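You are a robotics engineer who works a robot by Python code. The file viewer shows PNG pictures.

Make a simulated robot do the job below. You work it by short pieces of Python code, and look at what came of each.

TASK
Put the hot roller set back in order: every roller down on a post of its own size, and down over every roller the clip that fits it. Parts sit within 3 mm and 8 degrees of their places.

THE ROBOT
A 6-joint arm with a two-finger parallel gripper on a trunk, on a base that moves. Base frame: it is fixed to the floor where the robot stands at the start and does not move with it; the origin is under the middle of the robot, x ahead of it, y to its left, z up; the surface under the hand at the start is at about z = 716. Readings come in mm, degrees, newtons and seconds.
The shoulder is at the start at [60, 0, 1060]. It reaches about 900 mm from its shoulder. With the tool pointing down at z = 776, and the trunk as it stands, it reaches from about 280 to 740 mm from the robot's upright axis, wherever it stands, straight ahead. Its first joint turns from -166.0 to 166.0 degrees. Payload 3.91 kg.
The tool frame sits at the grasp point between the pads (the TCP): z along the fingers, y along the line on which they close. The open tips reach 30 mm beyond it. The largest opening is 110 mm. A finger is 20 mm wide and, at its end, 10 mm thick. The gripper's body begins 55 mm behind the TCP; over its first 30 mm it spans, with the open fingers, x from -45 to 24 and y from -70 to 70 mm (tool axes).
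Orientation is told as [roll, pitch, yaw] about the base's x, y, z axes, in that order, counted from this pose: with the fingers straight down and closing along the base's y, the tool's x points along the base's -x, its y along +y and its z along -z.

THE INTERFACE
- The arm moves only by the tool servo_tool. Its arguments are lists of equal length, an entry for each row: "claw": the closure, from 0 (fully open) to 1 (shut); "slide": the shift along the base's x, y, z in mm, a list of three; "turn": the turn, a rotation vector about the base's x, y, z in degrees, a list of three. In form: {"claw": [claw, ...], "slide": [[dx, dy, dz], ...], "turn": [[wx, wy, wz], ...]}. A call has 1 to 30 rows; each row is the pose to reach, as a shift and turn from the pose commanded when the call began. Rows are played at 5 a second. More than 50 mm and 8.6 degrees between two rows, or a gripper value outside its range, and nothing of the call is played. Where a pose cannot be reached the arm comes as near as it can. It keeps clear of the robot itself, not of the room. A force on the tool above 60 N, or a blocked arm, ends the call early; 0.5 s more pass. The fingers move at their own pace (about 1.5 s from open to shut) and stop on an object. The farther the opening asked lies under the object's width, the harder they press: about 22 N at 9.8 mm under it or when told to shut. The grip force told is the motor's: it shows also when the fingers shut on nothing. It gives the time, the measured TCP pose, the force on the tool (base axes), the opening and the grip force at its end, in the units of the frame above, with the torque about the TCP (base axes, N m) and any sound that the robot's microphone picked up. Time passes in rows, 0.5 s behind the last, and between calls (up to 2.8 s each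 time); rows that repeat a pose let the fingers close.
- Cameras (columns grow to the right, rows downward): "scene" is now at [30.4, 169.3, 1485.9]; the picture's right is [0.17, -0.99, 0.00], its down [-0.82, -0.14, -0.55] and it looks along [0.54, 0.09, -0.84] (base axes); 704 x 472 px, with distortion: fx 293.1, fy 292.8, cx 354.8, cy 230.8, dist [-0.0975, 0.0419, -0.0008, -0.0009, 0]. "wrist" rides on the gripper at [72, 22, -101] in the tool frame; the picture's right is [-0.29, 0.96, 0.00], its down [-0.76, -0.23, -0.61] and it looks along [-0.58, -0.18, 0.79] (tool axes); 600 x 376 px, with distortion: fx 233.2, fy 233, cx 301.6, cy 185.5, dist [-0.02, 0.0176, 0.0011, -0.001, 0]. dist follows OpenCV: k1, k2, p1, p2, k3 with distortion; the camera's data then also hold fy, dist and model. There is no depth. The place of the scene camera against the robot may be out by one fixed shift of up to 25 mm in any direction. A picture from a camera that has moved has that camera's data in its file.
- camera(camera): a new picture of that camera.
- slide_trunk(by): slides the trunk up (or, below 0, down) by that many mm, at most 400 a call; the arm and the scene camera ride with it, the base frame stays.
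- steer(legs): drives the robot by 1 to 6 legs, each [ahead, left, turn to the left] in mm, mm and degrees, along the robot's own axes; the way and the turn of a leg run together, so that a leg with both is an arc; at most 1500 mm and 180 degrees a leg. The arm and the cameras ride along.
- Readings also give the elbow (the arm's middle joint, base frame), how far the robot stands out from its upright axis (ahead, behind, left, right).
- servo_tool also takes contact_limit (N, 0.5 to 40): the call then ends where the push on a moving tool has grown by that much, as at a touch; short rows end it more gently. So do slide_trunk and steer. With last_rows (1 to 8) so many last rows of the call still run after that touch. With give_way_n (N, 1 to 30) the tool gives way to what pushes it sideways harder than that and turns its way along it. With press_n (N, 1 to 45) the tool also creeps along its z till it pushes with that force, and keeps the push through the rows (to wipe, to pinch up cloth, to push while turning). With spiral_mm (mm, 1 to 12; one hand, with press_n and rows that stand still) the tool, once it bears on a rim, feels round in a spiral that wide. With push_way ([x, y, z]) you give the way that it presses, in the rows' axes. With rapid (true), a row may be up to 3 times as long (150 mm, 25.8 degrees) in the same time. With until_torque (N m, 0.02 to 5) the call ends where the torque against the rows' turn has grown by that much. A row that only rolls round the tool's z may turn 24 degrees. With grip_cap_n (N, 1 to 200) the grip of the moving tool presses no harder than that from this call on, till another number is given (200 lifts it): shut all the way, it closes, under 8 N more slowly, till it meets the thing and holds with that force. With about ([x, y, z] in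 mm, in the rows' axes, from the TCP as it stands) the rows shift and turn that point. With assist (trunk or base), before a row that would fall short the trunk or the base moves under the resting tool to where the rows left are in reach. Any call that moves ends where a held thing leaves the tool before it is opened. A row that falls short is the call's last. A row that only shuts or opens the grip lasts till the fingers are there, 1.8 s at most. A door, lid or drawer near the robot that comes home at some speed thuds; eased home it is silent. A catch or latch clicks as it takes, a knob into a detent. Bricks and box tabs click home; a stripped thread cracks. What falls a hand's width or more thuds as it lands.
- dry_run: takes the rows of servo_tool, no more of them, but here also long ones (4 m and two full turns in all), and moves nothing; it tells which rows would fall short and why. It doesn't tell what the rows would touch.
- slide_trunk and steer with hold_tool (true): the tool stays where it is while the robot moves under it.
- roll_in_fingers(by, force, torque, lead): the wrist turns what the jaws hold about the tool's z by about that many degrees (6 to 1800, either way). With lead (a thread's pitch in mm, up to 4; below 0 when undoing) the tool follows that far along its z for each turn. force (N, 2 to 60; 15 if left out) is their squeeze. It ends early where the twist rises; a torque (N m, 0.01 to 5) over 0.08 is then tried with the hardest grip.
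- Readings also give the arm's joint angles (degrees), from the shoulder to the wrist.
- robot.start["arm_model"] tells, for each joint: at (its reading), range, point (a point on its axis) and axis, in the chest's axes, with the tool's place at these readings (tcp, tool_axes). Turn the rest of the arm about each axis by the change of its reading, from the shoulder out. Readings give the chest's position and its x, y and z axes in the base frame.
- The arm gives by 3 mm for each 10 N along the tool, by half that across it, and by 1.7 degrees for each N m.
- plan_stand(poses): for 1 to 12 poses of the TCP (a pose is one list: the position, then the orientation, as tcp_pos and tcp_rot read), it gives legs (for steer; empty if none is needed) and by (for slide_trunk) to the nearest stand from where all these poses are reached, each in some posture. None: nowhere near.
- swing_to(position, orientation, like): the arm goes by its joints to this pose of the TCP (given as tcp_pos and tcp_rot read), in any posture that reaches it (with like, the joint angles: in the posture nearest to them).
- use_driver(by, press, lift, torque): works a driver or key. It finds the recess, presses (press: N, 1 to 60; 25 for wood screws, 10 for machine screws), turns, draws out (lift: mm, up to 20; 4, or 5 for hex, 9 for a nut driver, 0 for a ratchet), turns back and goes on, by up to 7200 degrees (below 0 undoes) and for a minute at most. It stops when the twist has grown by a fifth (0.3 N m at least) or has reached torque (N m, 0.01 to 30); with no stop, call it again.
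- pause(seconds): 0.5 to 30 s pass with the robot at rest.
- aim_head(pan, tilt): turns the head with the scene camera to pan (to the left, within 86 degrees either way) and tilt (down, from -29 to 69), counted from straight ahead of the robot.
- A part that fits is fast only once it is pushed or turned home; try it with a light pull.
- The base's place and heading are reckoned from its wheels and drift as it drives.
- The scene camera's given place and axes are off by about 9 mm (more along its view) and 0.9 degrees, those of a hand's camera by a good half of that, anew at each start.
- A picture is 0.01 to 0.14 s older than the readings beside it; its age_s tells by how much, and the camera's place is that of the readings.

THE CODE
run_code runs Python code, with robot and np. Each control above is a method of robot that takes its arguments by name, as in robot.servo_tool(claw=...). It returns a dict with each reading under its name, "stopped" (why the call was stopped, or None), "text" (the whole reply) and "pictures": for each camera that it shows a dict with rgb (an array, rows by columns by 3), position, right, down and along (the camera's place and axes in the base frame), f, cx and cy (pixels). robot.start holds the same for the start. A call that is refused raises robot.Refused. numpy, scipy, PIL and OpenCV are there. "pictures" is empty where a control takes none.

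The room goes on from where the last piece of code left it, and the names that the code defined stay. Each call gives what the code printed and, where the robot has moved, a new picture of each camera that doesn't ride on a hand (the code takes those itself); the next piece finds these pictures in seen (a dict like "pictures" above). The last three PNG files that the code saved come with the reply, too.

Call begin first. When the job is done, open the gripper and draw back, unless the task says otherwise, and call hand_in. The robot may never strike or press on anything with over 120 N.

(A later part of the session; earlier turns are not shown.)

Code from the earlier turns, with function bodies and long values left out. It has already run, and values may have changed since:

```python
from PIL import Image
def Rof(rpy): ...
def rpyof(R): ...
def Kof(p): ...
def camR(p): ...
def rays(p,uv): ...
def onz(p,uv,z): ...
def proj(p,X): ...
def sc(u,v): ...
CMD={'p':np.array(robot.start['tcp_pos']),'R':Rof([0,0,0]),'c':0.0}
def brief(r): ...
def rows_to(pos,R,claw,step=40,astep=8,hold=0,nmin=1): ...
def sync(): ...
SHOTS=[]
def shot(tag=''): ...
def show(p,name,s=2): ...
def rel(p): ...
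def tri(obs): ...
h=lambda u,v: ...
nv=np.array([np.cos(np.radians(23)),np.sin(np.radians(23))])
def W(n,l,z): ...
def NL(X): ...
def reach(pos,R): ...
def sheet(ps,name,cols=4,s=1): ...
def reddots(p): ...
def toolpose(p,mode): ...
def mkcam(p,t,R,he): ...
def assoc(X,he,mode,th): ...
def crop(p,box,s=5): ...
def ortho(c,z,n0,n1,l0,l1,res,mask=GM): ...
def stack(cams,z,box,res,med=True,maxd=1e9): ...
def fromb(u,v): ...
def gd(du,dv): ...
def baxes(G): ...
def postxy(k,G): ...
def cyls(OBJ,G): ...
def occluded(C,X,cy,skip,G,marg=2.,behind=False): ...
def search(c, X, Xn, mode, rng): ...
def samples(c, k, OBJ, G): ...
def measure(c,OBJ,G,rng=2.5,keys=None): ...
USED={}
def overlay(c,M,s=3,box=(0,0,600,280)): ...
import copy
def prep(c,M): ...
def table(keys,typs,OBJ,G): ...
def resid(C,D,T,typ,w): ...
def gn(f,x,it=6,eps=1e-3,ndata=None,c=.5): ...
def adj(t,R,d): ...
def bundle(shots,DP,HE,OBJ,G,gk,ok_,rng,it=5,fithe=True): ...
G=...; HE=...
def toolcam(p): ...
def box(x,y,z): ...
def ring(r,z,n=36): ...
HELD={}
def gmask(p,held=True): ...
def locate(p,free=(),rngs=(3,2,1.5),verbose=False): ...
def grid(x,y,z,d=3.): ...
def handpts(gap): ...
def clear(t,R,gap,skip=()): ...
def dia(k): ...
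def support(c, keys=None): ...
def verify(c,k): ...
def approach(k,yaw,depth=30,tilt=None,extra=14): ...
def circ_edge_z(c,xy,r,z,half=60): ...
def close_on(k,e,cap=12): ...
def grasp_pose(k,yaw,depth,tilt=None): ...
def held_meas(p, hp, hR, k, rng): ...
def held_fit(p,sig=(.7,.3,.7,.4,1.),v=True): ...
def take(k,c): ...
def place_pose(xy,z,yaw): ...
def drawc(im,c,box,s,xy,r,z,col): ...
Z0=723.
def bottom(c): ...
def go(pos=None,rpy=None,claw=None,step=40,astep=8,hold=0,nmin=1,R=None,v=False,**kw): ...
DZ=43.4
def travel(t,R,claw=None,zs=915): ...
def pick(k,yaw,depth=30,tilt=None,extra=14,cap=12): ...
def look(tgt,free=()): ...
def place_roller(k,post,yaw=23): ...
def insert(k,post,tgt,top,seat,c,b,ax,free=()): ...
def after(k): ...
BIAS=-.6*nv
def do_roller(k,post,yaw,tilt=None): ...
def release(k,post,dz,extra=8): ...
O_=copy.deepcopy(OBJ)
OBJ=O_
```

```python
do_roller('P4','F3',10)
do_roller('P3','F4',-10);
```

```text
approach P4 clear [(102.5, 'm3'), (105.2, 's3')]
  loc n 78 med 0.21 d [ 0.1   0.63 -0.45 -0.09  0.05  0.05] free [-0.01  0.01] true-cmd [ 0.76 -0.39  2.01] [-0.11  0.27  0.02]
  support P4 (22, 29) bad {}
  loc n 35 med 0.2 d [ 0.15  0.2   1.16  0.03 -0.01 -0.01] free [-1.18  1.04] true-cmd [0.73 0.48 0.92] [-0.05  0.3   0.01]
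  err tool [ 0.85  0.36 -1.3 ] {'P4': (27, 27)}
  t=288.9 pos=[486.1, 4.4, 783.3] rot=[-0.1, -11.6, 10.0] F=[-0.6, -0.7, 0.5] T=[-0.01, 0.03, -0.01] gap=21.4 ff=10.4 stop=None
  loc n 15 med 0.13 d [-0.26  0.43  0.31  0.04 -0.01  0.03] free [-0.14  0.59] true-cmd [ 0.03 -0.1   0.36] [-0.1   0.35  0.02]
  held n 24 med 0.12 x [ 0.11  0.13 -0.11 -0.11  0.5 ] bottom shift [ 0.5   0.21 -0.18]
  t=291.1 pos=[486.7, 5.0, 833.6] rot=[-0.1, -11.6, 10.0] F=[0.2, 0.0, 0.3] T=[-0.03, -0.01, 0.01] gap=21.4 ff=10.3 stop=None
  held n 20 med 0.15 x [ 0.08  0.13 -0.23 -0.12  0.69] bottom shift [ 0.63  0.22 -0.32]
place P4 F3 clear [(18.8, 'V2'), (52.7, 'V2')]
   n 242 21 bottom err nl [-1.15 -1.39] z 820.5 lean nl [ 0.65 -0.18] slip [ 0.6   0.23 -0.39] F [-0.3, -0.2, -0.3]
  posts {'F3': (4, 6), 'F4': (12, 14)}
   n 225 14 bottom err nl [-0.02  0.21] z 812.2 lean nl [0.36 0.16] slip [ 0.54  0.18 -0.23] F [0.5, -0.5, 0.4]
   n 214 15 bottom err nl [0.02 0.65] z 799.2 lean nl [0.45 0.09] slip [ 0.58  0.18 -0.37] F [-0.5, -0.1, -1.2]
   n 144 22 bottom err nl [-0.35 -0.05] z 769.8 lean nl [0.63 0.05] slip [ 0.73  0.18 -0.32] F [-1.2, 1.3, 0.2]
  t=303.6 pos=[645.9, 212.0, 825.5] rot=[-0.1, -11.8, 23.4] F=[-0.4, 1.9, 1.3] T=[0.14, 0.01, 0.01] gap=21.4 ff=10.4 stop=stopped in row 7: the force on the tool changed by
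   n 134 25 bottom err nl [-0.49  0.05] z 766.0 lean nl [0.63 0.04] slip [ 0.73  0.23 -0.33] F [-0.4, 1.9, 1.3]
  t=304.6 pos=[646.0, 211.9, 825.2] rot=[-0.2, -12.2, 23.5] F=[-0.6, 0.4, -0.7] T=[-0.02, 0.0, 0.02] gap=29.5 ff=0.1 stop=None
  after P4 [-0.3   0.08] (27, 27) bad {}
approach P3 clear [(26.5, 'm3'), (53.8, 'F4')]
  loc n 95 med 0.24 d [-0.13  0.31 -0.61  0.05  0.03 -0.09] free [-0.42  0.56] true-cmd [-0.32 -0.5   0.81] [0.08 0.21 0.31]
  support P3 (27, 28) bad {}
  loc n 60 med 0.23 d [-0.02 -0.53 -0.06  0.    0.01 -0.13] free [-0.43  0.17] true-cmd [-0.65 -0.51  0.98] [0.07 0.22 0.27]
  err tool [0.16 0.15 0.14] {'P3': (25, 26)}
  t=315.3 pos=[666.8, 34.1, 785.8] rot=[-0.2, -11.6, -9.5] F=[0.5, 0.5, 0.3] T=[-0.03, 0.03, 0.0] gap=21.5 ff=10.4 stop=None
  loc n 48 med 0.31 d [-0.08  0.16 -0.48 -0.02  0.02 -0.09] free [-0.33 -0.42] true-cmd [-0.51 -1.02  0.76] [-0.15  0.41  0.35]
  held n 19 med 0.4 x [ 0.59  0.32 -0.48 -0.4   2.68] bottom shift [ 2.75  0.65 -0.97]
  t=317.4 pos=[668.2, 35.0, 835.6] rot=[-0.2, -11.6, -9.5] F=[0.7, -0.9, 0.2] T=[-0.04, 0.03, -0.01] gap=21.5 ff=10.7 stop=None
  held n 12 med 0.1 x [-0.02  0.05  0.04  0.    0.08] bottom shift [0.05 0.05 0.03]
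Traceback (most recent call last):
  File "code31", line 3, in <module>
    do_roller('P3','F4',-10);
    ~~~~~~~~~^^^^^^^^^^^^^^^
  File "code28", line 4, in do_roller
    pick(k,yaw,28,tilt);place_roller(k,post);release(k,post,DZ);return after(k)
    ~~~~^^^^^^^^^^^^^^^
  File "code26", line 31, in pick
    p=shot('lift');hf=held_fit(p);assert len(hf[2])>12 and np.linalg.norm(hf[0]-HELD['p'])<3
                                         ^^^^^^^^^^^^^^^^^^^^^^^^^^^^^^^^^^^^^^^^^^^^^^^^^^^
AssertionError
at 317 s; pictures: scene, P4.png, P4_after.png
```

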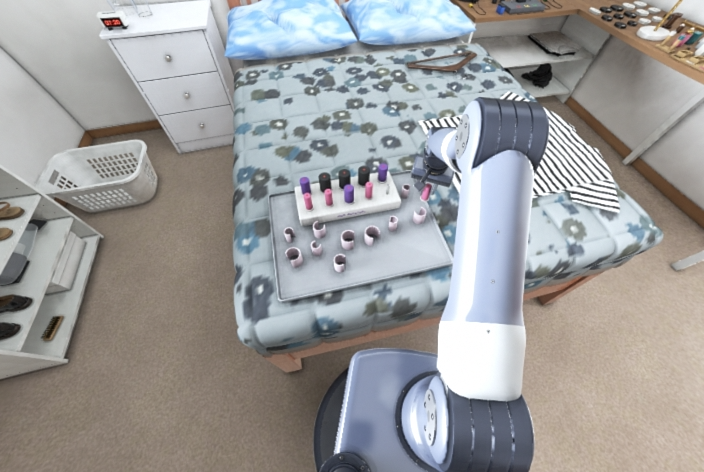

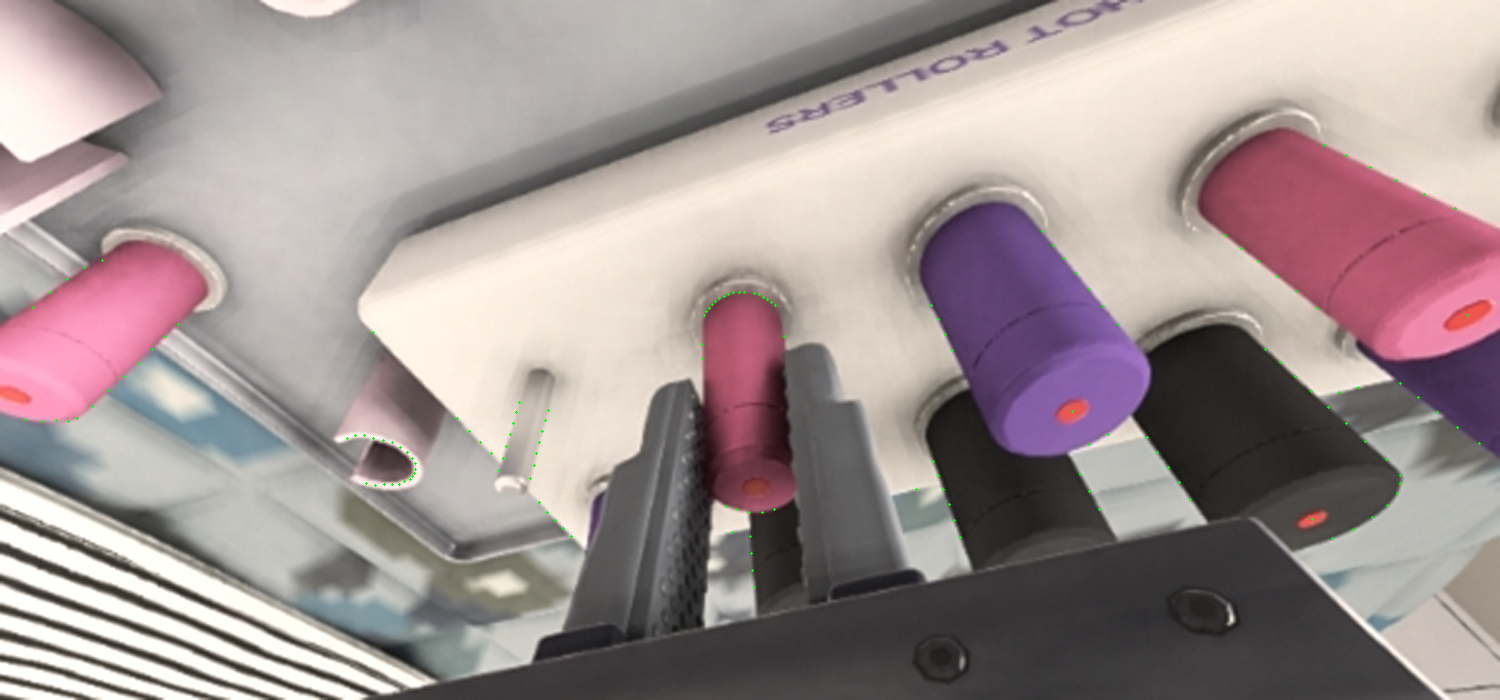

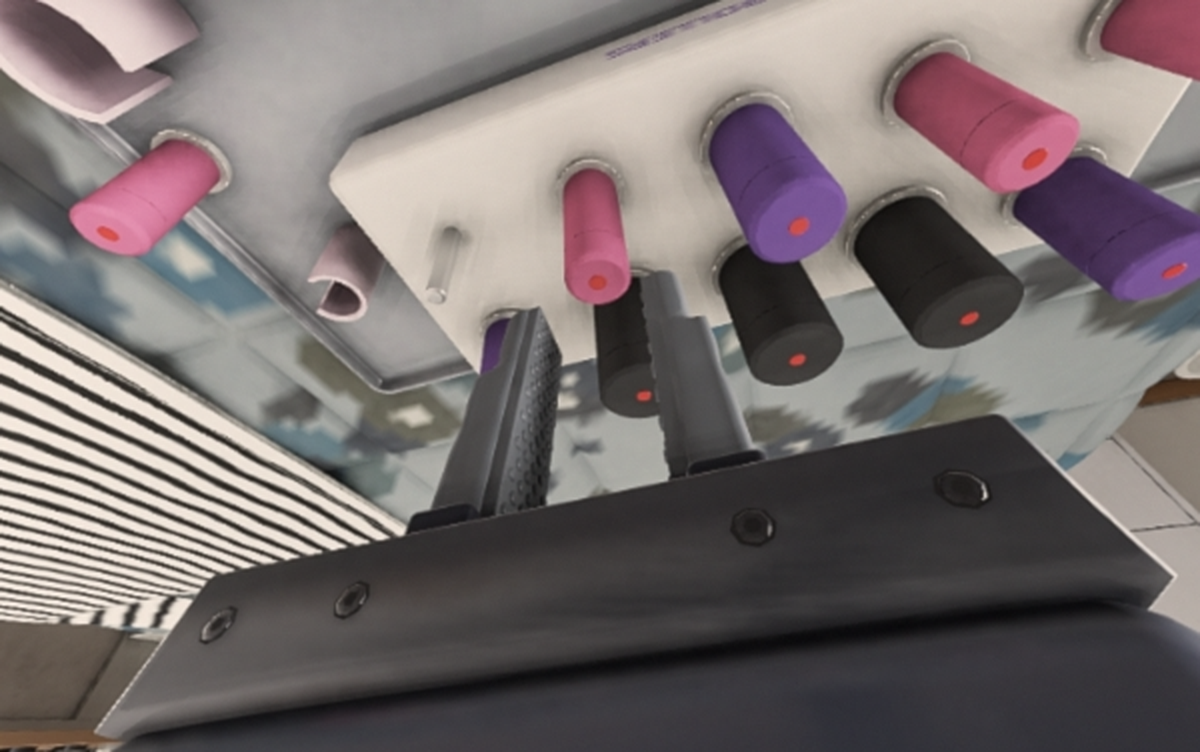

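```python
_search=search
def search(c,X,Xn,mode,rng):
    if mode=='pink':
        if 'pk' not in c:
            f=c['rgb'].astype(np.float32);g=(f[...,0]-f[...,1])*2.5;c['pk']={'rgb':np.dstack([g,g,g])}
        return _search(c['pk'],X,Xn,'dlum',rng)
    if mode=='col' and c.get('pinkmode'): return search(c,X,Xn,'pink',rng)
    return _search(c,X,Xn,mode,rng)
_mk=mkcam
def mkcam(p,t,R,he):
    q=_mk(p,t,R,he)
    if p.get('pinkmode'): q['pinkmode']=True
    return q
_hf=held_fit
def held_fit(p,*a,**kw):
    q=dict(p);q['pinkmode']=HELD['k'][0]=='P';return _hf(q,*a,**kw)
ims=[]
for q in SHOTS[-2:]:
    hf=held_fit(q);ims.append(overlay(q,hf[2],6,(240,80,370,230)))
sheet(ims,'a.png',2)
```

```text
held n 27 med 0.13 x [-0.08  0.    0.08  0.05 -0.33] bottom shift [-0.35 -0.04  0.14]
  held n 27 med 0.07 x [ 0.01  0.    0.09  0.03 -0.25] bottom shift [-0.19 -0.02  0.13]
at 317 s; pictures: a.png
```

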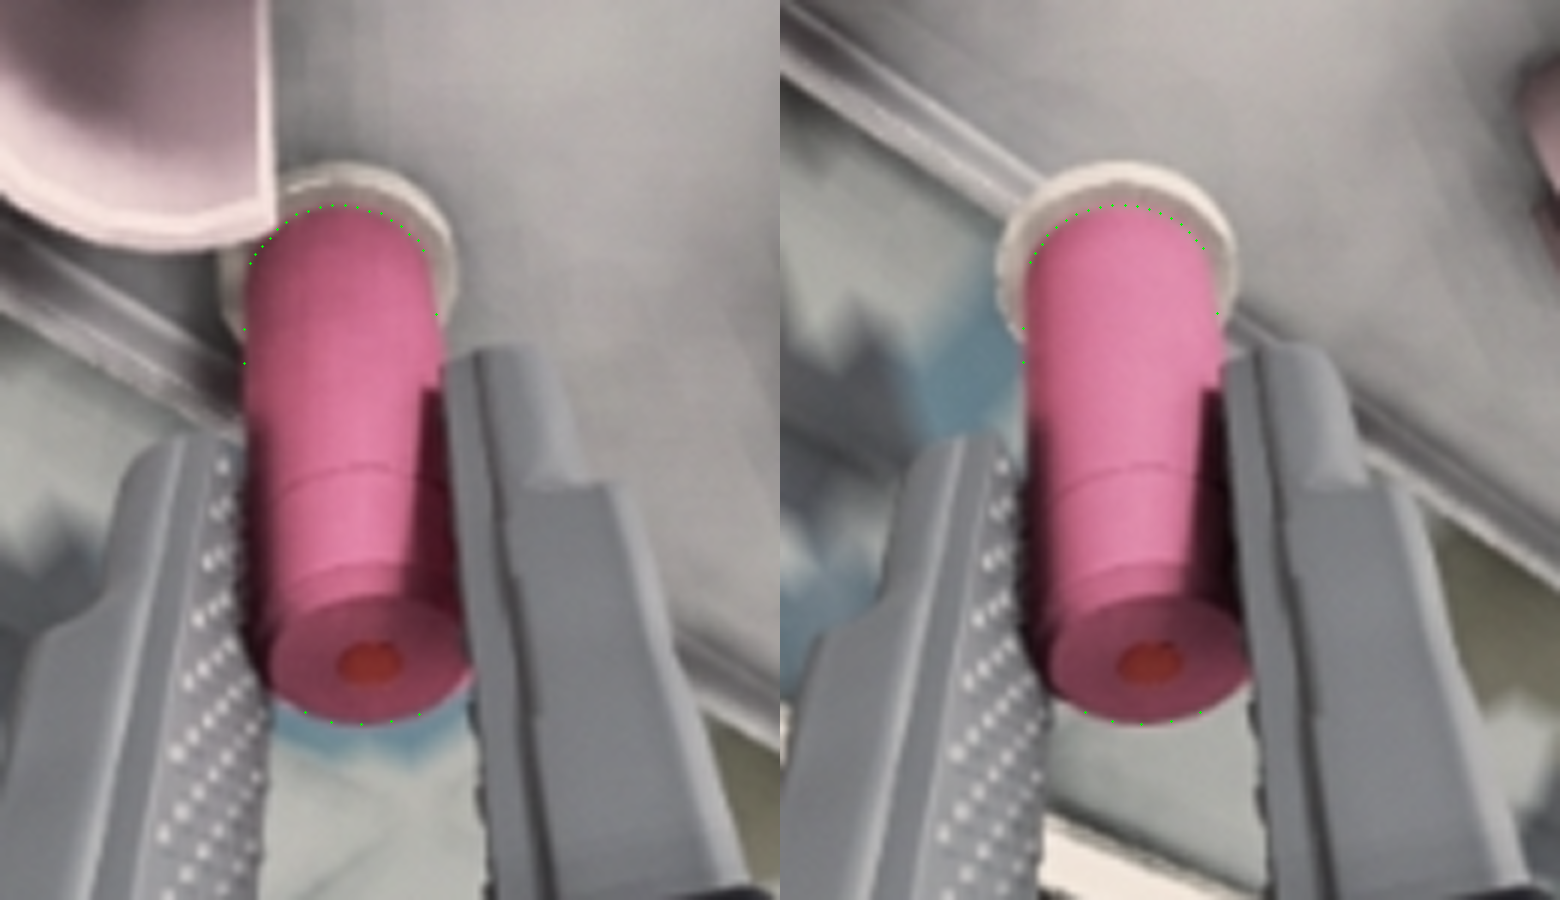

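```python
place_roller('P3','F4');release('P3','F4',DZ);after('P3')
go(np.r_[CMD['p'][:2],930]);n1=len(SHOTS)
for pos,rpy in [(W(690,-110,930),[0,-2,23]),(W(690,10,930),[0,-2,23]),(W(690,130,930),[0,-2,23]),(W(590,170,920),[0,15,23]),(W(560,30,900),[0,15,23]),(W(590,-130,920),[0,15,23]),(W(640,-150,920),[0,5,100]),(W(660,0,930),[0,8,110]),(W(600,150,920),[0,10,110]),(W(620,130,930),[0,5,-65]),(W(650,0,930),[0,8,-65]),(W(640,-150,930),[0,10,-65]),(W(620,-180,900),[0,10,-20])]:
    ok,t=reach(pos,Rof(rpy))
    if not ok: print('skip',NL(pos));continue
    r=go(pos,rpy,claw=0,hold=1);assert not r['stopped'];p=shot('survey2');p['mask']=gmask(p)
S2=SHOTS[n1:];DP2=np.zeros((len(S2),6));O2=copy.deepcopy(OBJ);G2=dict(G)
for rng in(2.5,2,1.5): DP2,_,O2,G2=bundle(S2,DP2,HE,O2,G2,['zr','zd','zc','rc0','rc1','rc2'],list(OBJ),rng,fithe=False)
print({k:round(float(G2[k]),2) for k in['zr','zd','zc','rc0','rc1','rc2']})
for k in OBJ: print(k,NL(O2[k]['xy']-OBJ[k]['xy']))
C2=[mkcam(p,*adj(*toolpose(p,'avg'),d),HE) for p,d in zip(S2,DP2)]
for c,p in zip(C2,S2): c['mask']=p['mask']
Image.fromarray(stack(C2,G['zc'],(440,730,-240,250),0.33)).save('a.png');show(S2[1],'b.png')
```

```text
place P3 F4 clear [(23.0, 'P4'), (54.6, 'P4')]
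   n 186 27 bottom err nl [-0.78 -0.55] z 821.8 lean nl [-0.1   0.28] slip [-0.17 -0.08  0.14] F [0.5, -0.2, -0.8]
  posts {'F4': (4, 5)}
   n 178 27 bottom err nl [0.16 0.38] z 810.7 lean nl [-0.09  0.25] slip [-0.19 -0.05  0.1 ] F [0.1, -0.3, -0.7]
  t=324.3 pos=[672.2, 152.8, 870.0] rot=[-0.3, -11.5, 23.1] F=[-0.9, 0.7, 0.2] T=[0.03, 0.05, 0.02] gap=21.5 ff=10.9 stop=stopped in row 4: the force on the tool changed by
   n 177 27 bottom err nl [-0.23 -0.23] z 809.2 lean nl [0.07 0.15] slip [-0.1  -0.06  0.03] F [-0.9, 0.7, 0.2]
   n 175 27 bottom err nl [-0.43 -0.03] z 812.4 lean nl [0.12 0.18] slip [-0.09 -0.03  0.05] F [0.7, 0.4, 0.4]
   n 178 27 bottom err nl [-0.35 -0.16] z 812.2 lean nl [0.08 0.21] slip [-0.1  -0.07  0.03] F [-0.3, -0.3, -0.6]
  t=327.0 pos=[672.3, 153.6, 870.3] rot=[-0.2, -11.4, 23.1] F=[-0.8, 0.1, 0.2] T=[0.06, 0.02, 0.02] gap=21.5 ff=10.5 stop=stopped in row 5: the force on the tool changed by
   n 178 27 bottom err nl [-0.4   0.09] z 809.0 lean nl [0.37 0.03] slip [ 0.03 -0.02 -0.06] F [-0.8, 0.1, 0.2]
   n 177 27 bottom err nl [-0.76 -0.52] z 812.2 lean nl [0.31 0.2 ] slip [-0.01 -0.01  0.01] F [0.0, -0.6, 0.7]
   n 179 27 bottom err nl [ 0.53 -0.01] z 812.6 lean nl [0.28 0.15] slip [ 0.03 -0.04 -0.03] F [0.6, 0.4, -0.2]
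   n 179 27 bottom err nl [ 0.64 -0.23] z 810.9 lean nl [0.25 0.18] slip [ 0.02 -0.02 -0.03] F [-0.1, 0.1, -1.0]
   n 177 27 bottom err nl [ 0.44 -0.31] z 810.4 lean nl [0.28 0.17] slip [ 0.   -0.04  0.  ] F [0.6, 0.2, -0.4]
   n 178 27 bottom err nl [-0.25  0.44] z 811.7 lean nl [0.23 0.17] slip [ 0.03 -0.05 -0.02] F [-0.3, -0.2, -0.4]
   n 179 27 bottom err nl [-0.16 -0.02] z 811.6 lean nl [0.27 0.14] slip [-0.03 -0.01 -0.04] F [-0.2, -0.2, -0.1]
  t=332.0 pos=[671.7, 153.7, 870.2] rot=[-0.3, -11.4, 23.2] F=[0.8, 0.1, -0.6] T=[0.02, 0.0, 0.04] gap=21.5 ff=10.5 stop=stopped in row 5: the force on the tool changed by 
   n 180 29 bottom err nl [-0.67 -0.02] z 809.1 lean nl [ 1.1  -0.07] slip [ 0.74  0.09 -0.44] F [0.8, 0.1, -0.6]
   n 176 27 bottom err nl [-0.58 -0.3 ] z 812.1 lean nl [0.99 0.1 ] slip [ 0.7   0.05 -0.35] F [0.7, 0.4, 0.5]
   n 176 27 bottom err nl [-0.35  0.1 ] z 811.8 lean nl [-0.04 -0.06] slip [ 0.62  0.05 -0.29] F [-1.2, -0.2, -0.1]
  t=334.6 pos=[671.8, 153.3, 868.9] rot=[0.0, -12.4, 23.2] F=[-0.9, 0.3, 0.2] T=[0.03, -0.02, -0.01] gap=21.5 ff=10.6 stop=stopped in row 6: the force on the tool changed b
   n 176 27 bottom err nl [-0.91  0.28] z 808.3 lean nl [ 0.08 -0.19] slip [ 0.78  0.07 -0.37] F [-0.9, 0.3, 0.2]
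   n 178 26 bottom err nl [0.29 0.29] z 811.8 lean nl [-0.12 -0.15] slip [ 0.7   0.06 -0.22] F [-0.1, 0.6, 0.3]
Traceback (most recent call last):
  File "code33", line 2, in <module>
    place_roller('P3','F4');release('P3','F4',DZ);after('P3')
    ~~~~~~~~~~~~^^^^^^^^^^^
  File "code26", line 47, in place_roller
    return insert(k,post,tgt,top,Z0+DZ,c,b,ax)
  File "code26", line 62, in insert
    else: raise RuntimeError('no entry')
          ^^^^^^^^^^^^^^^^^^^^^^^^^^^^^^
RuntimeError: no entry
at 335 s; pictures: scene
```

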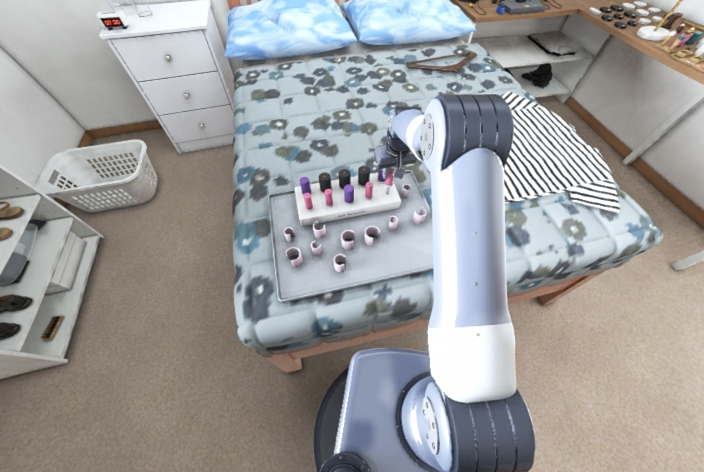

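```python
tgt=postxy('F4',G)+BIAS-1.1*nv
c,b,ax,_=look(tgt)
c,b=insert('P3','F4',tgt,G['zp'],Z0+DZ,c,b,ax)
release('P3','F4',DZ);after('P3');
```

```text
n 179 27 bottom err nl [1.33 0.32] z 811.9 lean nl [ 0.02 -0.15] slip [ 0.74  0.08 -0.33] F [-0.1, 0.6, 0.3]
   n 179 27 bottom err nl [-0.47  0.45] z 812.4 lean nl [-0.09 -0.14] slip [ 0.71  0.07 -0.3 ] F [0.0, -0.2, 0.2]
   n 179 27 bottom err nl [ 0.3  -0.35] z 810.8 lean nl [ 0.03 -0.17] slip [ 0.78  0.08 -0.36] F [0.2, 0.6, -0.6]
   n 177 27 bottom err nl [ 0.32 -0.09] z 810.9 lean nl [ 0.01 -0.14] slip [ 0.75  0.08 -0.34] F [-0.1, -0.5, -1.0]
  t=338.3 pos=[670.7, 152.6, 869.5] rot=[0.1, -12.4, 23.2] F=[-1.2, 1.2, 0.1] T=[0.08, 0.03, 0.02] gap=21.5 ff=11.1 stop=stopped in row 5: the force on the tool changed by 
   n 176 27 bottom err nl [-0.02  0.15] z 808.2 lean nl [ 0.08 -0.3 ] slip [ 0.8   0.07 -0.37] F [-1.2, 1.2, 0.1]
   n 179 27 bottom err nl [-0.96 -0.38] z 812.7 lean nl [ 0.03 -0.11] slip [ 0.81  0.07 -0.37] F [-0.4, -0.6, -0.6]
   n 176 27 bottom err nl [0.15 0.04] z 811.0 lean nl [ 0.03 -0.18] slip [ 0.75  0.08 -0.32] F [0.3, 0.1, -0.1]
  t=340.8 pos=[672.7, 153.3, 870.1] rot=[0.0, -12.4, 23.2] F=[0.0, -0.7, 0.5] T=[0.01, 0.08, -0.02] gap=21.5 ff=10.2 stop=stopped in row 4: the force on the tool changed by
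   n 171 27 bottom err nl [0.65 0.39] z 808.7 lean nl [ 0.14 -0.22] slip [ 0.87  0.05 -0.36] F [0.0, -0.7, 0.5]
   n 182 28 bottom err nl [0.61 0.91] z 812.4 lean nl [ 0.19 -0.17] slip [ 0.92  0.07 -0.37] F [-0.4, -0.1, 0.0]
   n 181 29 bottom err nl [0.04 0.41] z 811.9 lean nl [ 0.1  -0.23] slip [ 0.89  0.07 -0.39] F [-0.4, -0.2, -0.2]
   n 170 27 bottom err nl [0.03 0.21] z 801.1 lean nl [ 0.14 -0.32] slip [ 0.86  0.05 -0.36] F [-0.6, 1.5, 0.4]
   n 112 27 bottom err nl [0.19 0.3 ] z 768.3 lean nl [-0.2  -0.24] slip [ 0.64  0.03 -0.16] F [-0.9, 2.2, -0.2]
  t=347.9 pos=[671.1, 152.8, 829.5] rot=[0.0, -12.5, 23.2] F=[-0.9, 0.8, 1.5] T=[0.04, 0.0, 0.05] gap=21.5 ff=10.3 stop=stopped in row 4: the force on the tool changed by a
   n 109 27 bottom err nl [0.16 0.21] z 766.8 lean nl [-0.22 -0.13] slip [ 0.6  -0.01 -0.17] F [-0.9, 0.8, 1.5]
  t=348.8 pos=[670.9, 151.0, 828.7] rot=[0.0, -12.4, 23.2] F=[0.9, -0.2, 0.2] T=[-0.02, 0.02, 0.01] gap=30.1 ff=0.1 stop=None
  after P3 [-0.69  0.15] (28, 28) bad {}
at 351 s; pictures: scene, P3.png, P3_after.png
```

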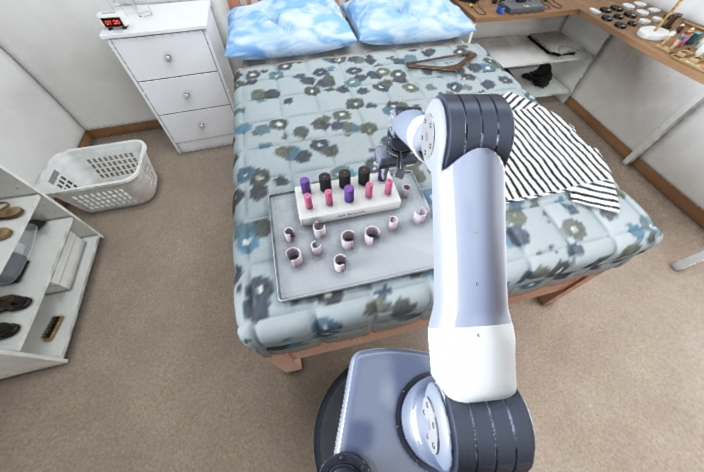

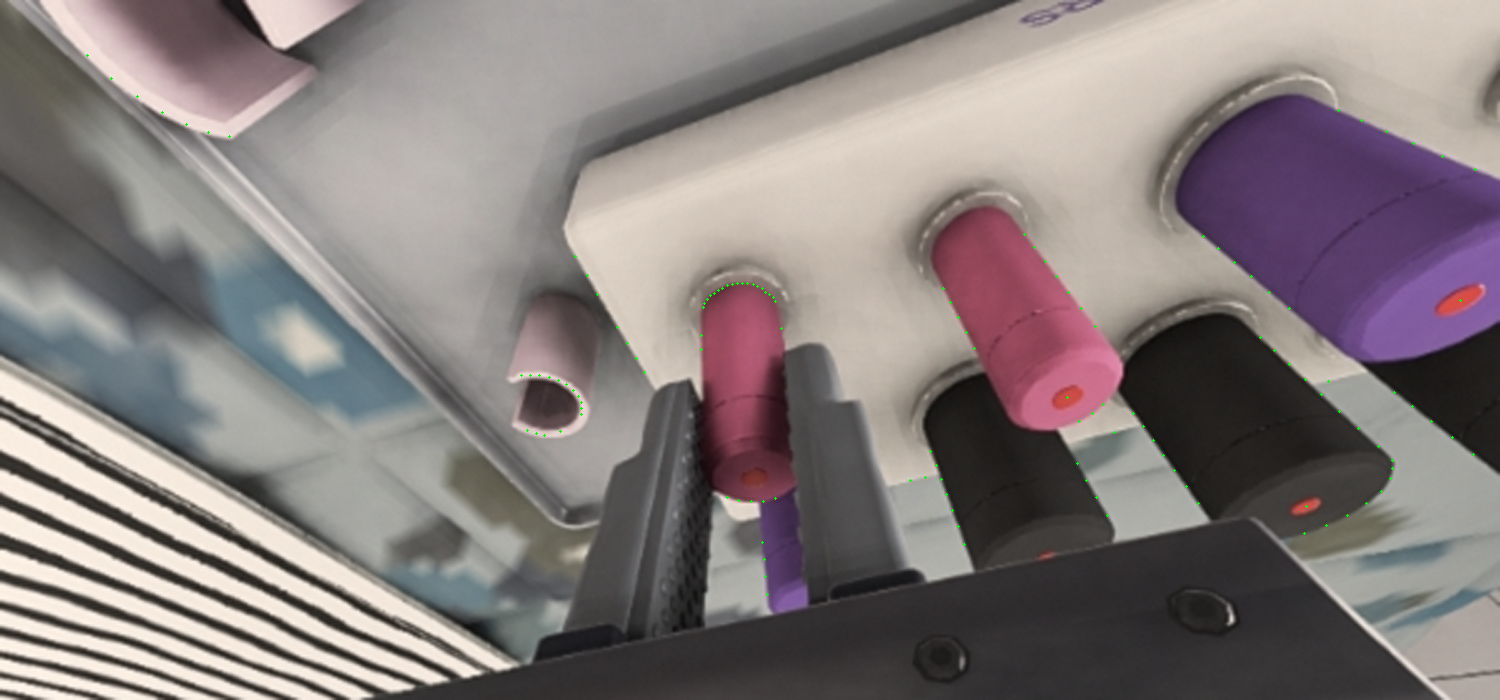

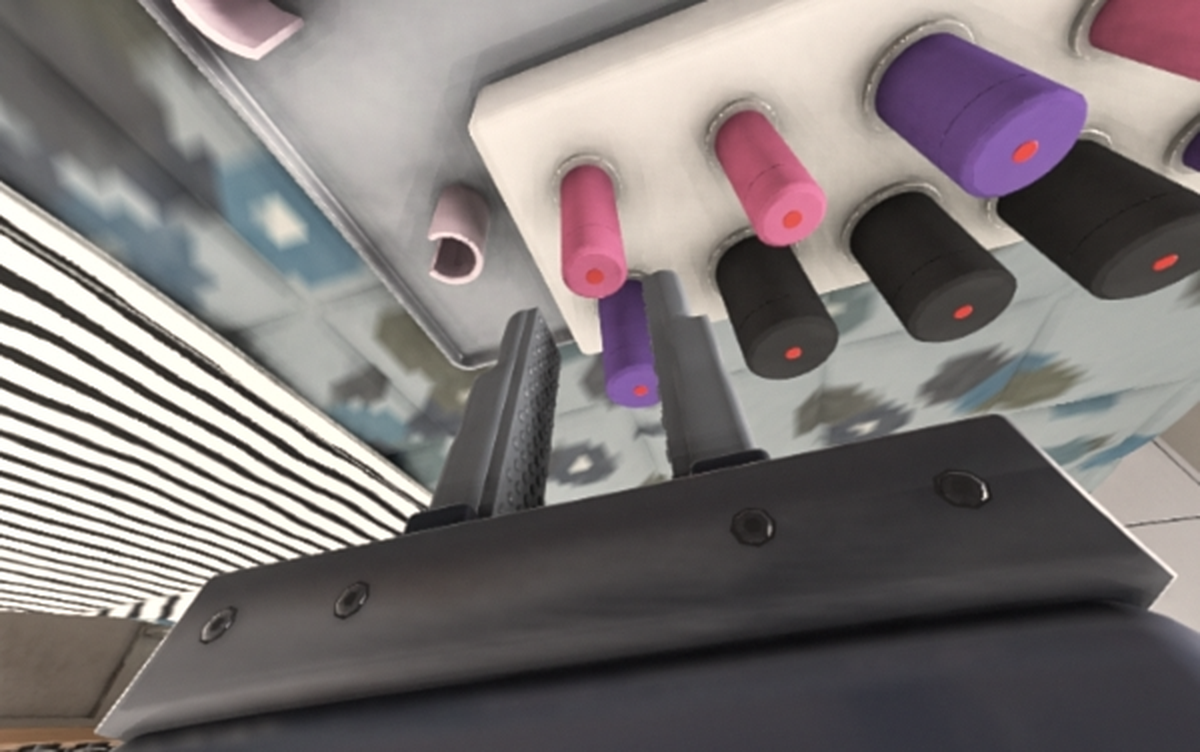

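```python
go(np.r_[CMD['p'][:2],930]);n1=len(SHOTS)
for pos,rpy in [(W(690,-110,930),[0,-2,23]),(W(690,10,930),[0,-2,23]),(W(690,130,930),[0,-2,23]),(W(590,170,920),[0,15,23]),(W(560,30,910),[0,15,23]),(W(590,-130,920),[0,15,23]),(W(640,-150,920),[0,5,100]),(W(660,0,930),[0,8,110]),(W(600,150,920),[0,10,110]),(W(600,100,930),[0,10,23]),(W(620,130,930),[0,5,-65]),(W(650,0,930),[0,8,-65]),(W(640,-150,930),[0,10,-65]),(W(620,-180,910),[0,10,-20])]:
    ok,t=reach(pos,Rof(rpy))
    if not ok: print('skip',NL(pos));continue
    r=go(pos,rpy,claw=0,hold=1);assert not r['stopped'];p=shot('survey2');p['mask']=gmask(p)
S2=SHOTS[n1:];DP2=np.zeros((len(S2),6));O2=copy.deepcopy(OBJ);G2=dict(G)
for rng in(2.5,2,1.5): DP2,_,O2,G2=bundle(S2,DP2,HE,O2,G2,['zr','zd','zc','rc0','rc1','rc2'],list(OBJ),rng,fithe=False)
print({k:round(float(G2[k]),2) for k in['zr','zd','zc','rc0','rc1','rc2']})
for k in OBJ: print(k,NL(O2[k]['xy']-OBJ[k]['xy']))
C2=[mkcam(p,*adj(*toolpose(p,'avg'),d),HE) for p,d in zip(S2,DP2)]
for c,p in zip(C2,S2): c['mask']=p['mask']
Image.fromarray(stack(C2,G['zc'],(440,730,-240,250),0.33)).save('a.png');show(S2[1],'b.png')
```

```text
3336 med 0.122 he [-2.18  1.64  6.63  0.3  -0.23  0.77] dp [0.46 0.5  0.46 0.08 0.07 0.08]
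3392 med 0.123 he [-2.18  1.64  6.63  0.3  -0.23  0.77] dp [0.46 0.5  0.44 0.08 0.08 0.08]
3377 med 0.123 he [-2.18  1.64  6.63  0.3  -0.23  0.77] dp [0.46 0.5  0.45 0.08 0.08 0.08]
{'zr': 781.62, 'zd': 783.8, 'zc': 766.48, 'rc0': 12.84, 'rc1': 16.92, 'rc2': 20.96}
V1 [ 0.43 -0.14]
K1 [0.98 0.28]
K2 [0.37 0.06]
P1 [ 0.34 -0.02]
V2 [ 0.88 -0.08]
P2 [ 1.02 -0.09]
P3 [0.47 0.03]
V3 [0.49 0.03]
P4 [ 0.66 -0.15]
K3 [0.7  0.29]
s1 [-0.17  0.03]
s2 [0.02 0.06]
s3 [0.4  0.23]
s4 [0.37 0.27]
m1 [ 0.02 -0.38]
m2 [-0.06 -0.14]
m3 [0.34 0.16]
l1 [-0.2  -0.03]
l2 [ 0.18 -0.27]
l3 [ 0.12 -0.1 ]
at 375 s; pictures: scene, a.png, b.png
```

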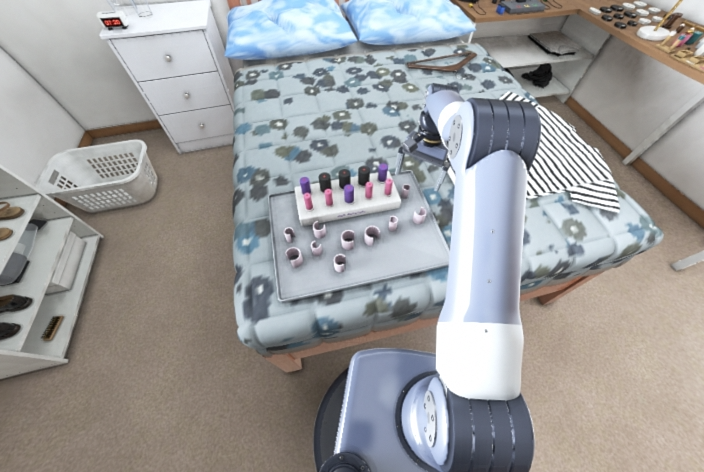

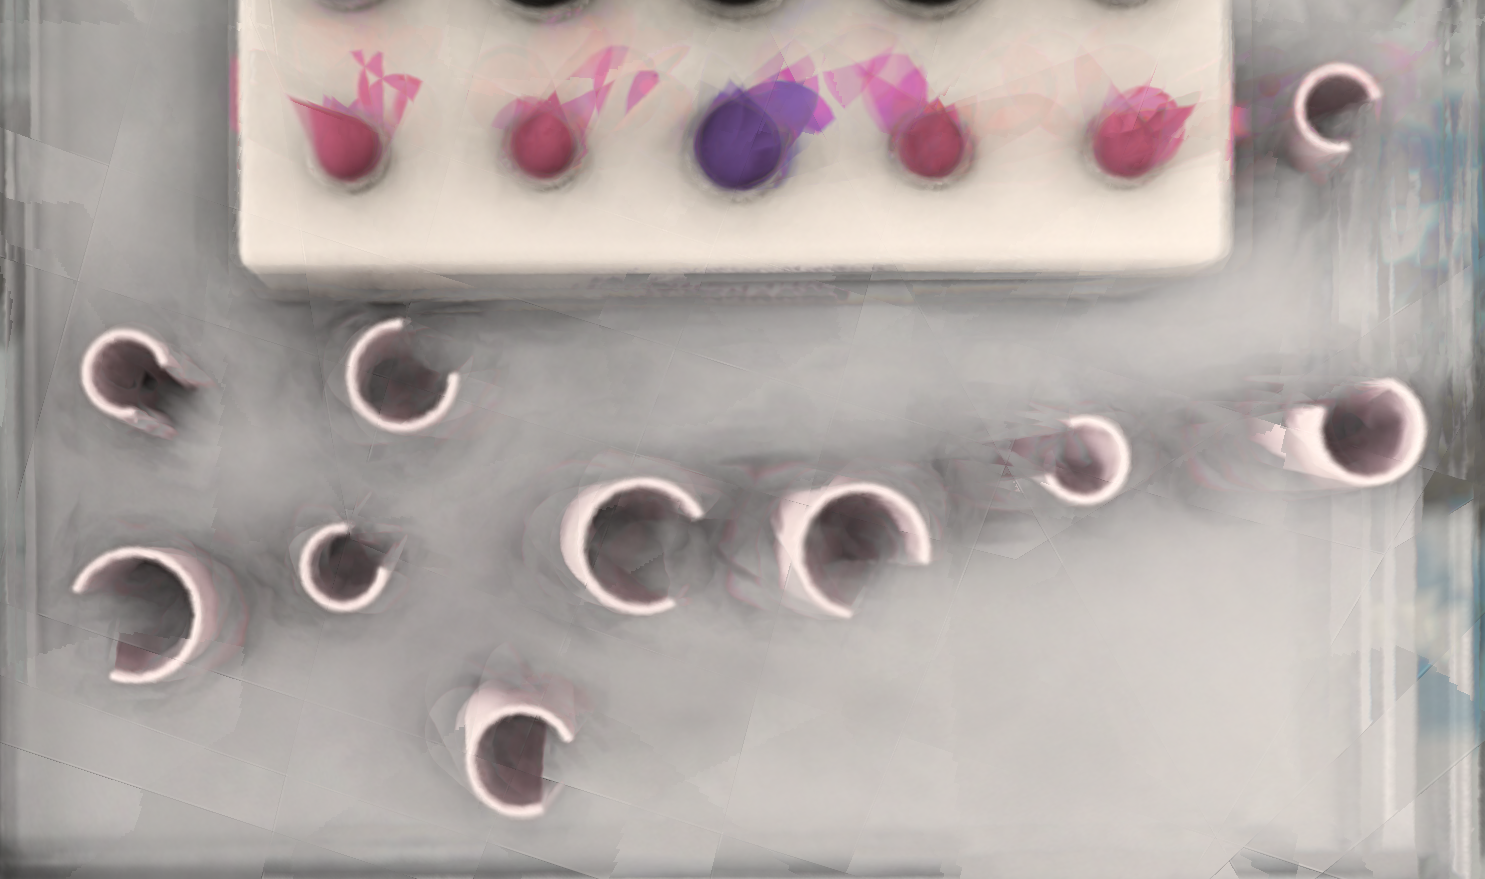

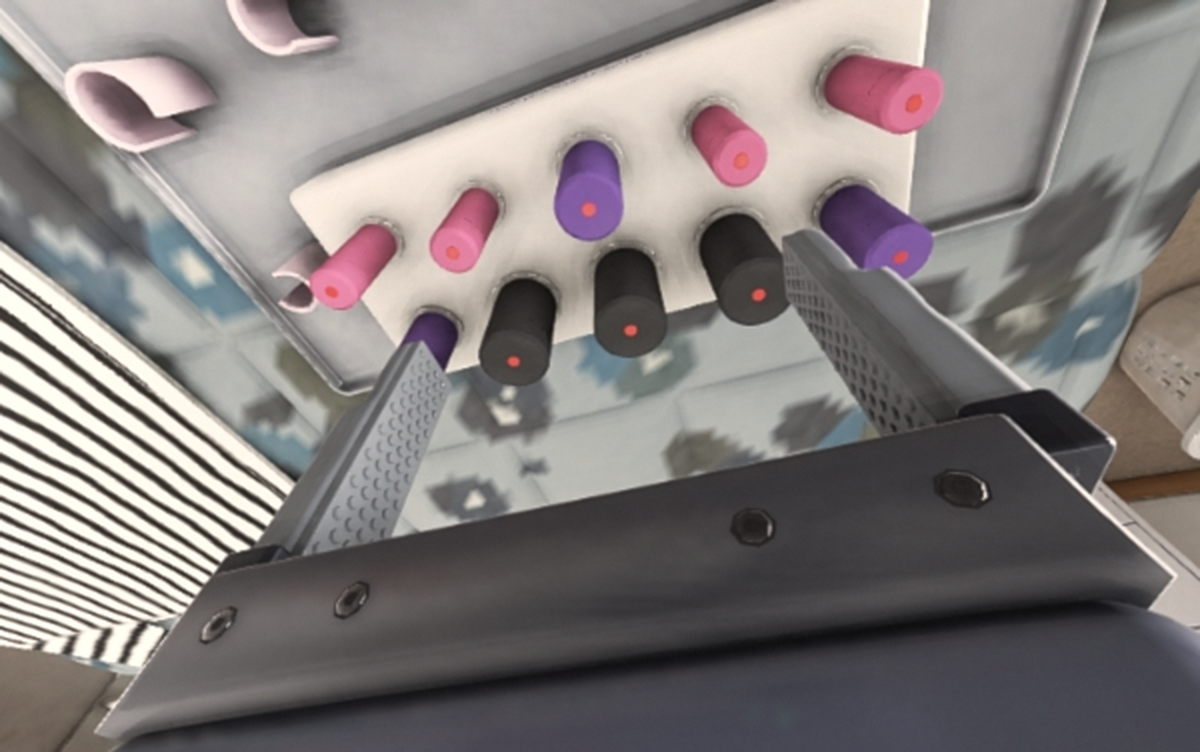

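```python
OBJ=O2;G=G2;OBJ['m3']['g']=55;ZT=782.9;DZC=47.6
def held_fit(p,**kw):
    if OBJ[HELD['k']]['kind']=='clip': kw.setdefault('sig',(.7,.4,.5,.4,.6))
    return _hf(p,**kw)
def hview(p,name):
    hf=held_fit(p,v=False);Image.fromarray(overlay(p,hf[2],6,(200,60,400,240))).save(name)
p=pick('l2',-83,22,-12,extra=12,cap=10)
hview(SHOTS[-2],'a.png');hview(p,'b.png')
```

```text
approach l2 clear [(18.1, 'm2'), (39.3, 'P1')]
  loc n 77 med 0.24 d [-0.3  -1.13  0.63  0.    0.15 -0.01] free [-0.05 -0.34] true-cmd [-0.75  0.34 -0.47] [ 0.15 -0.08  0.19]
  support l2 (18, 20) bad {}
  loc n 44 med 0.39 d [-0.66  0.3   0.5  -0.03  0.07 -0.04] free [ 0.9  -0.11] true-cmd [-0.01 -0.78 -0.1 ] [ 0.07 -0.18  0.23]
  err tool [1.04 0.27 0.16] {'l2': (15, 16)}
  t=383.9 pos=[491.4, 254.0, 773.1] rot=[-0.1, -11.8, -82.7] F=[-0.1, -0.9, -0.5] T=[-0.02, 0.02, -0.01] gap=44.5 ff=7.8 stop=None
  loc n 37 med 0.25 d [-0.29 -0.06  1.24 -0.03  0.06 -0.03] free [0.62 0.43] true-cmd [-0.27 -0.28 -0.  ] [0.15 0.17 0.21]
  held n 39 med 0.09 x [ 0.47 -0.19 -0.29  0.02  0.74] bottom shift [ 0.94 -0.2  -0.39]
  t=386.5 pos=[490.8, 254.2, 838.5] rot=[0.0, -11.8, -82.6] F=[1.1, -0.3, 0.0] T=[0.01, -0.01, -0.01] gap=44.5 ff=7.9 stop=None
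  held n 38 med 0.12 x [ 0.56 -0.17 -0.31 -0.02  0.83] bottom shift [ 1.08 -0.16 -0.42]
at 387 s; pictures: scene, a.png, b.png
```

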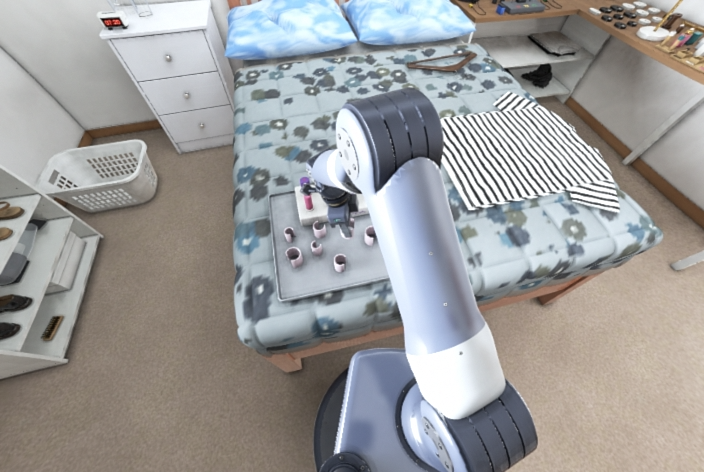

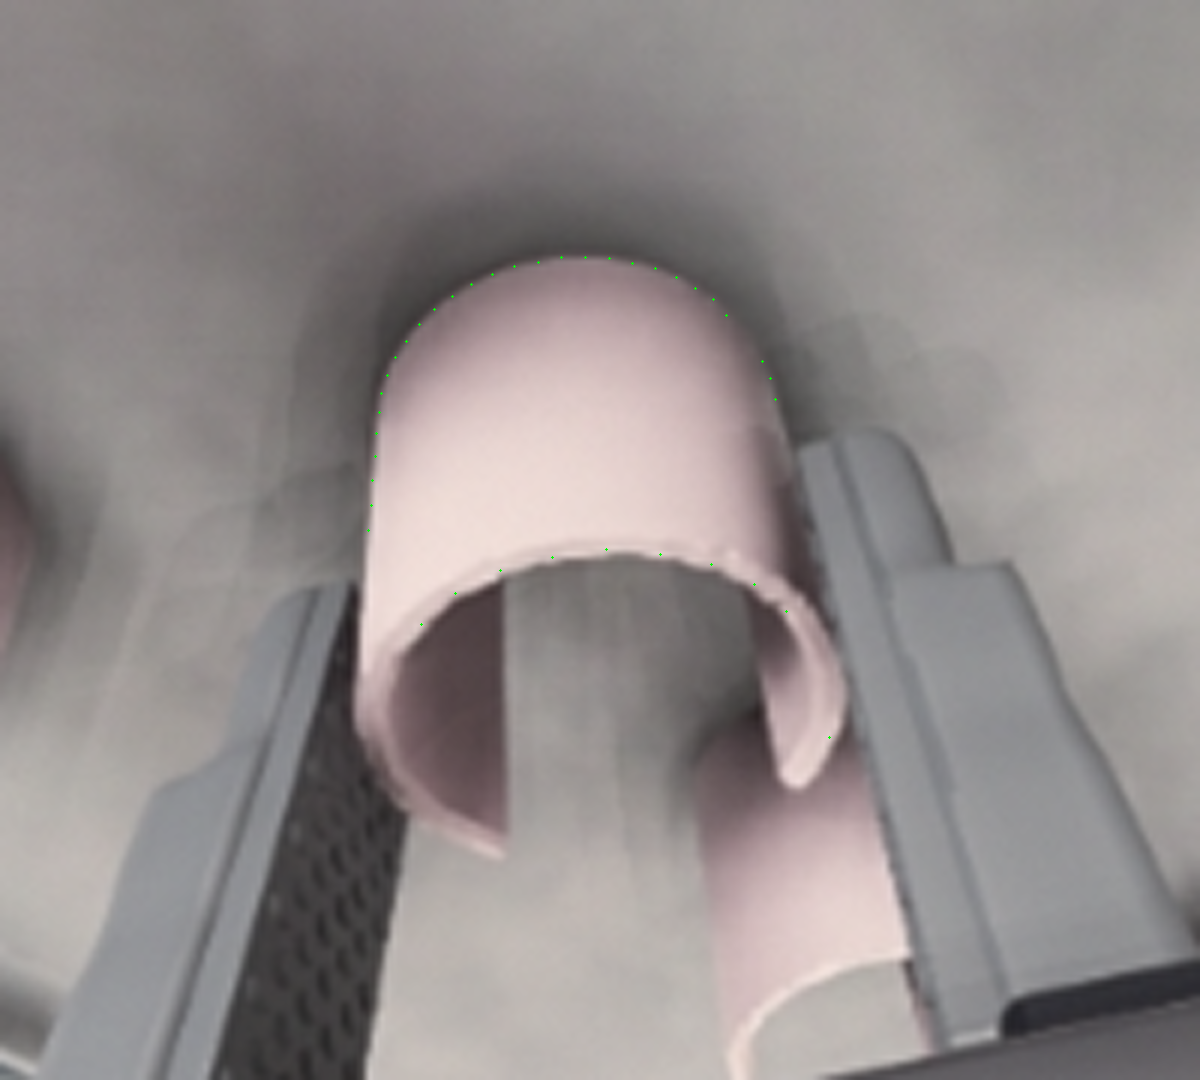

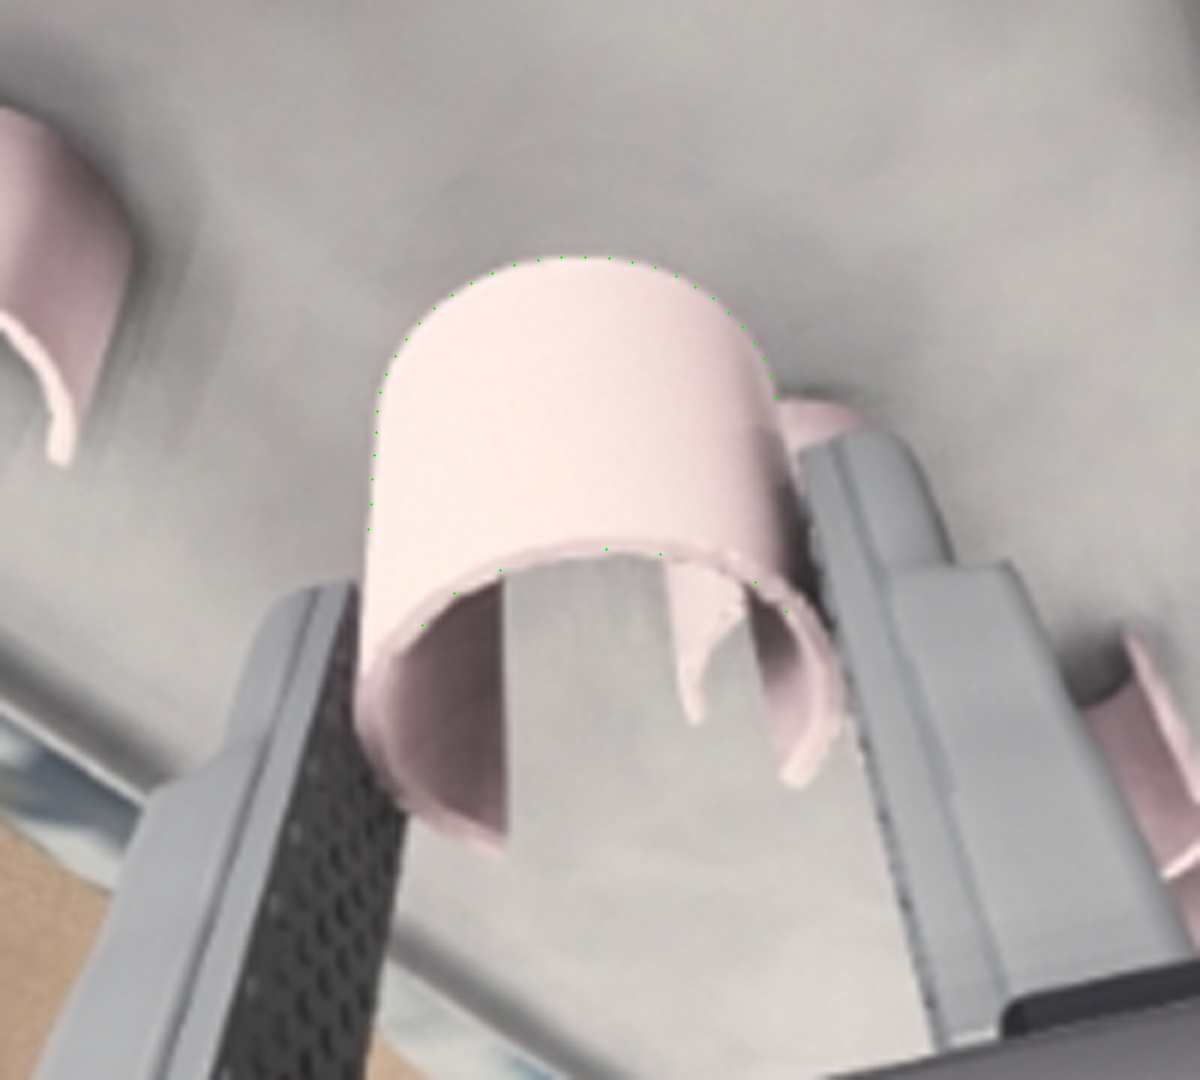

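```python
WALL=1.3
def held_fit(p,**kw):
    if OBJ[HELD['k']]['kind']=='clip': kw.setdefault('sig',(.7,.4,.4,.25,.25))
    return _hf(p,**kw)
def hover_clip(k,post,yaw=23):
    a=USED[post];assert OBJ[a]['s']==OBJ[k]['s'] and not OBJ[a].get('clipped')
    tgt=OBJ[a]['xy'].copy();top=ZT+DZ
    t,R=place_pose(tgt,Z0+DZC,yaw);cl=clear(t,R,dia(k)+7,(post,a));print('place',k,post,'clear',cl);assert cl[0][0]>2.4 and cl[1][0]>6
    ok,tx=reach(t,R);assert ok,tx
    t,R=place_pose(tgt,top+12,yaw);travel(t,R);r=go(t,step=12,hold=1);assert not r['stopped']
    c,b,ax,_=look(tgt);s=support(c,list(USED.values()));print('  rollers',s)
    assert len(c['M'])>50 and np.linalg.norm(b[:2]-tgt)<6
    return tgt,top,c,b,ax
tgt,top,c,b,ax=hover_clip('l2','B2')
Image.fromarray(overlay(c,c['M']+c['HM'],3)).save('a.png')
```

```text
place l2 B2 clear [(3.2, 'K3'), (46.3, 'V2')]
   n 206 35 bottom err nl [-0.4  -0.55] z 836.2 lean nl [0.64 0.1 ] slip [ 0.72 -0.04 -0.34] F [1.0, 0.1, -0.6]
  rollers {'K3': (28, 28), 'K1': (6, 6), 'K2': (29, 29), 'V1': (29, 29), 'V3': (26, 28), 'V2': (19, 20), 'P4': (27, 28), 'P3': (25, 28)}
at 392 s; pictures: scene, a.png
```

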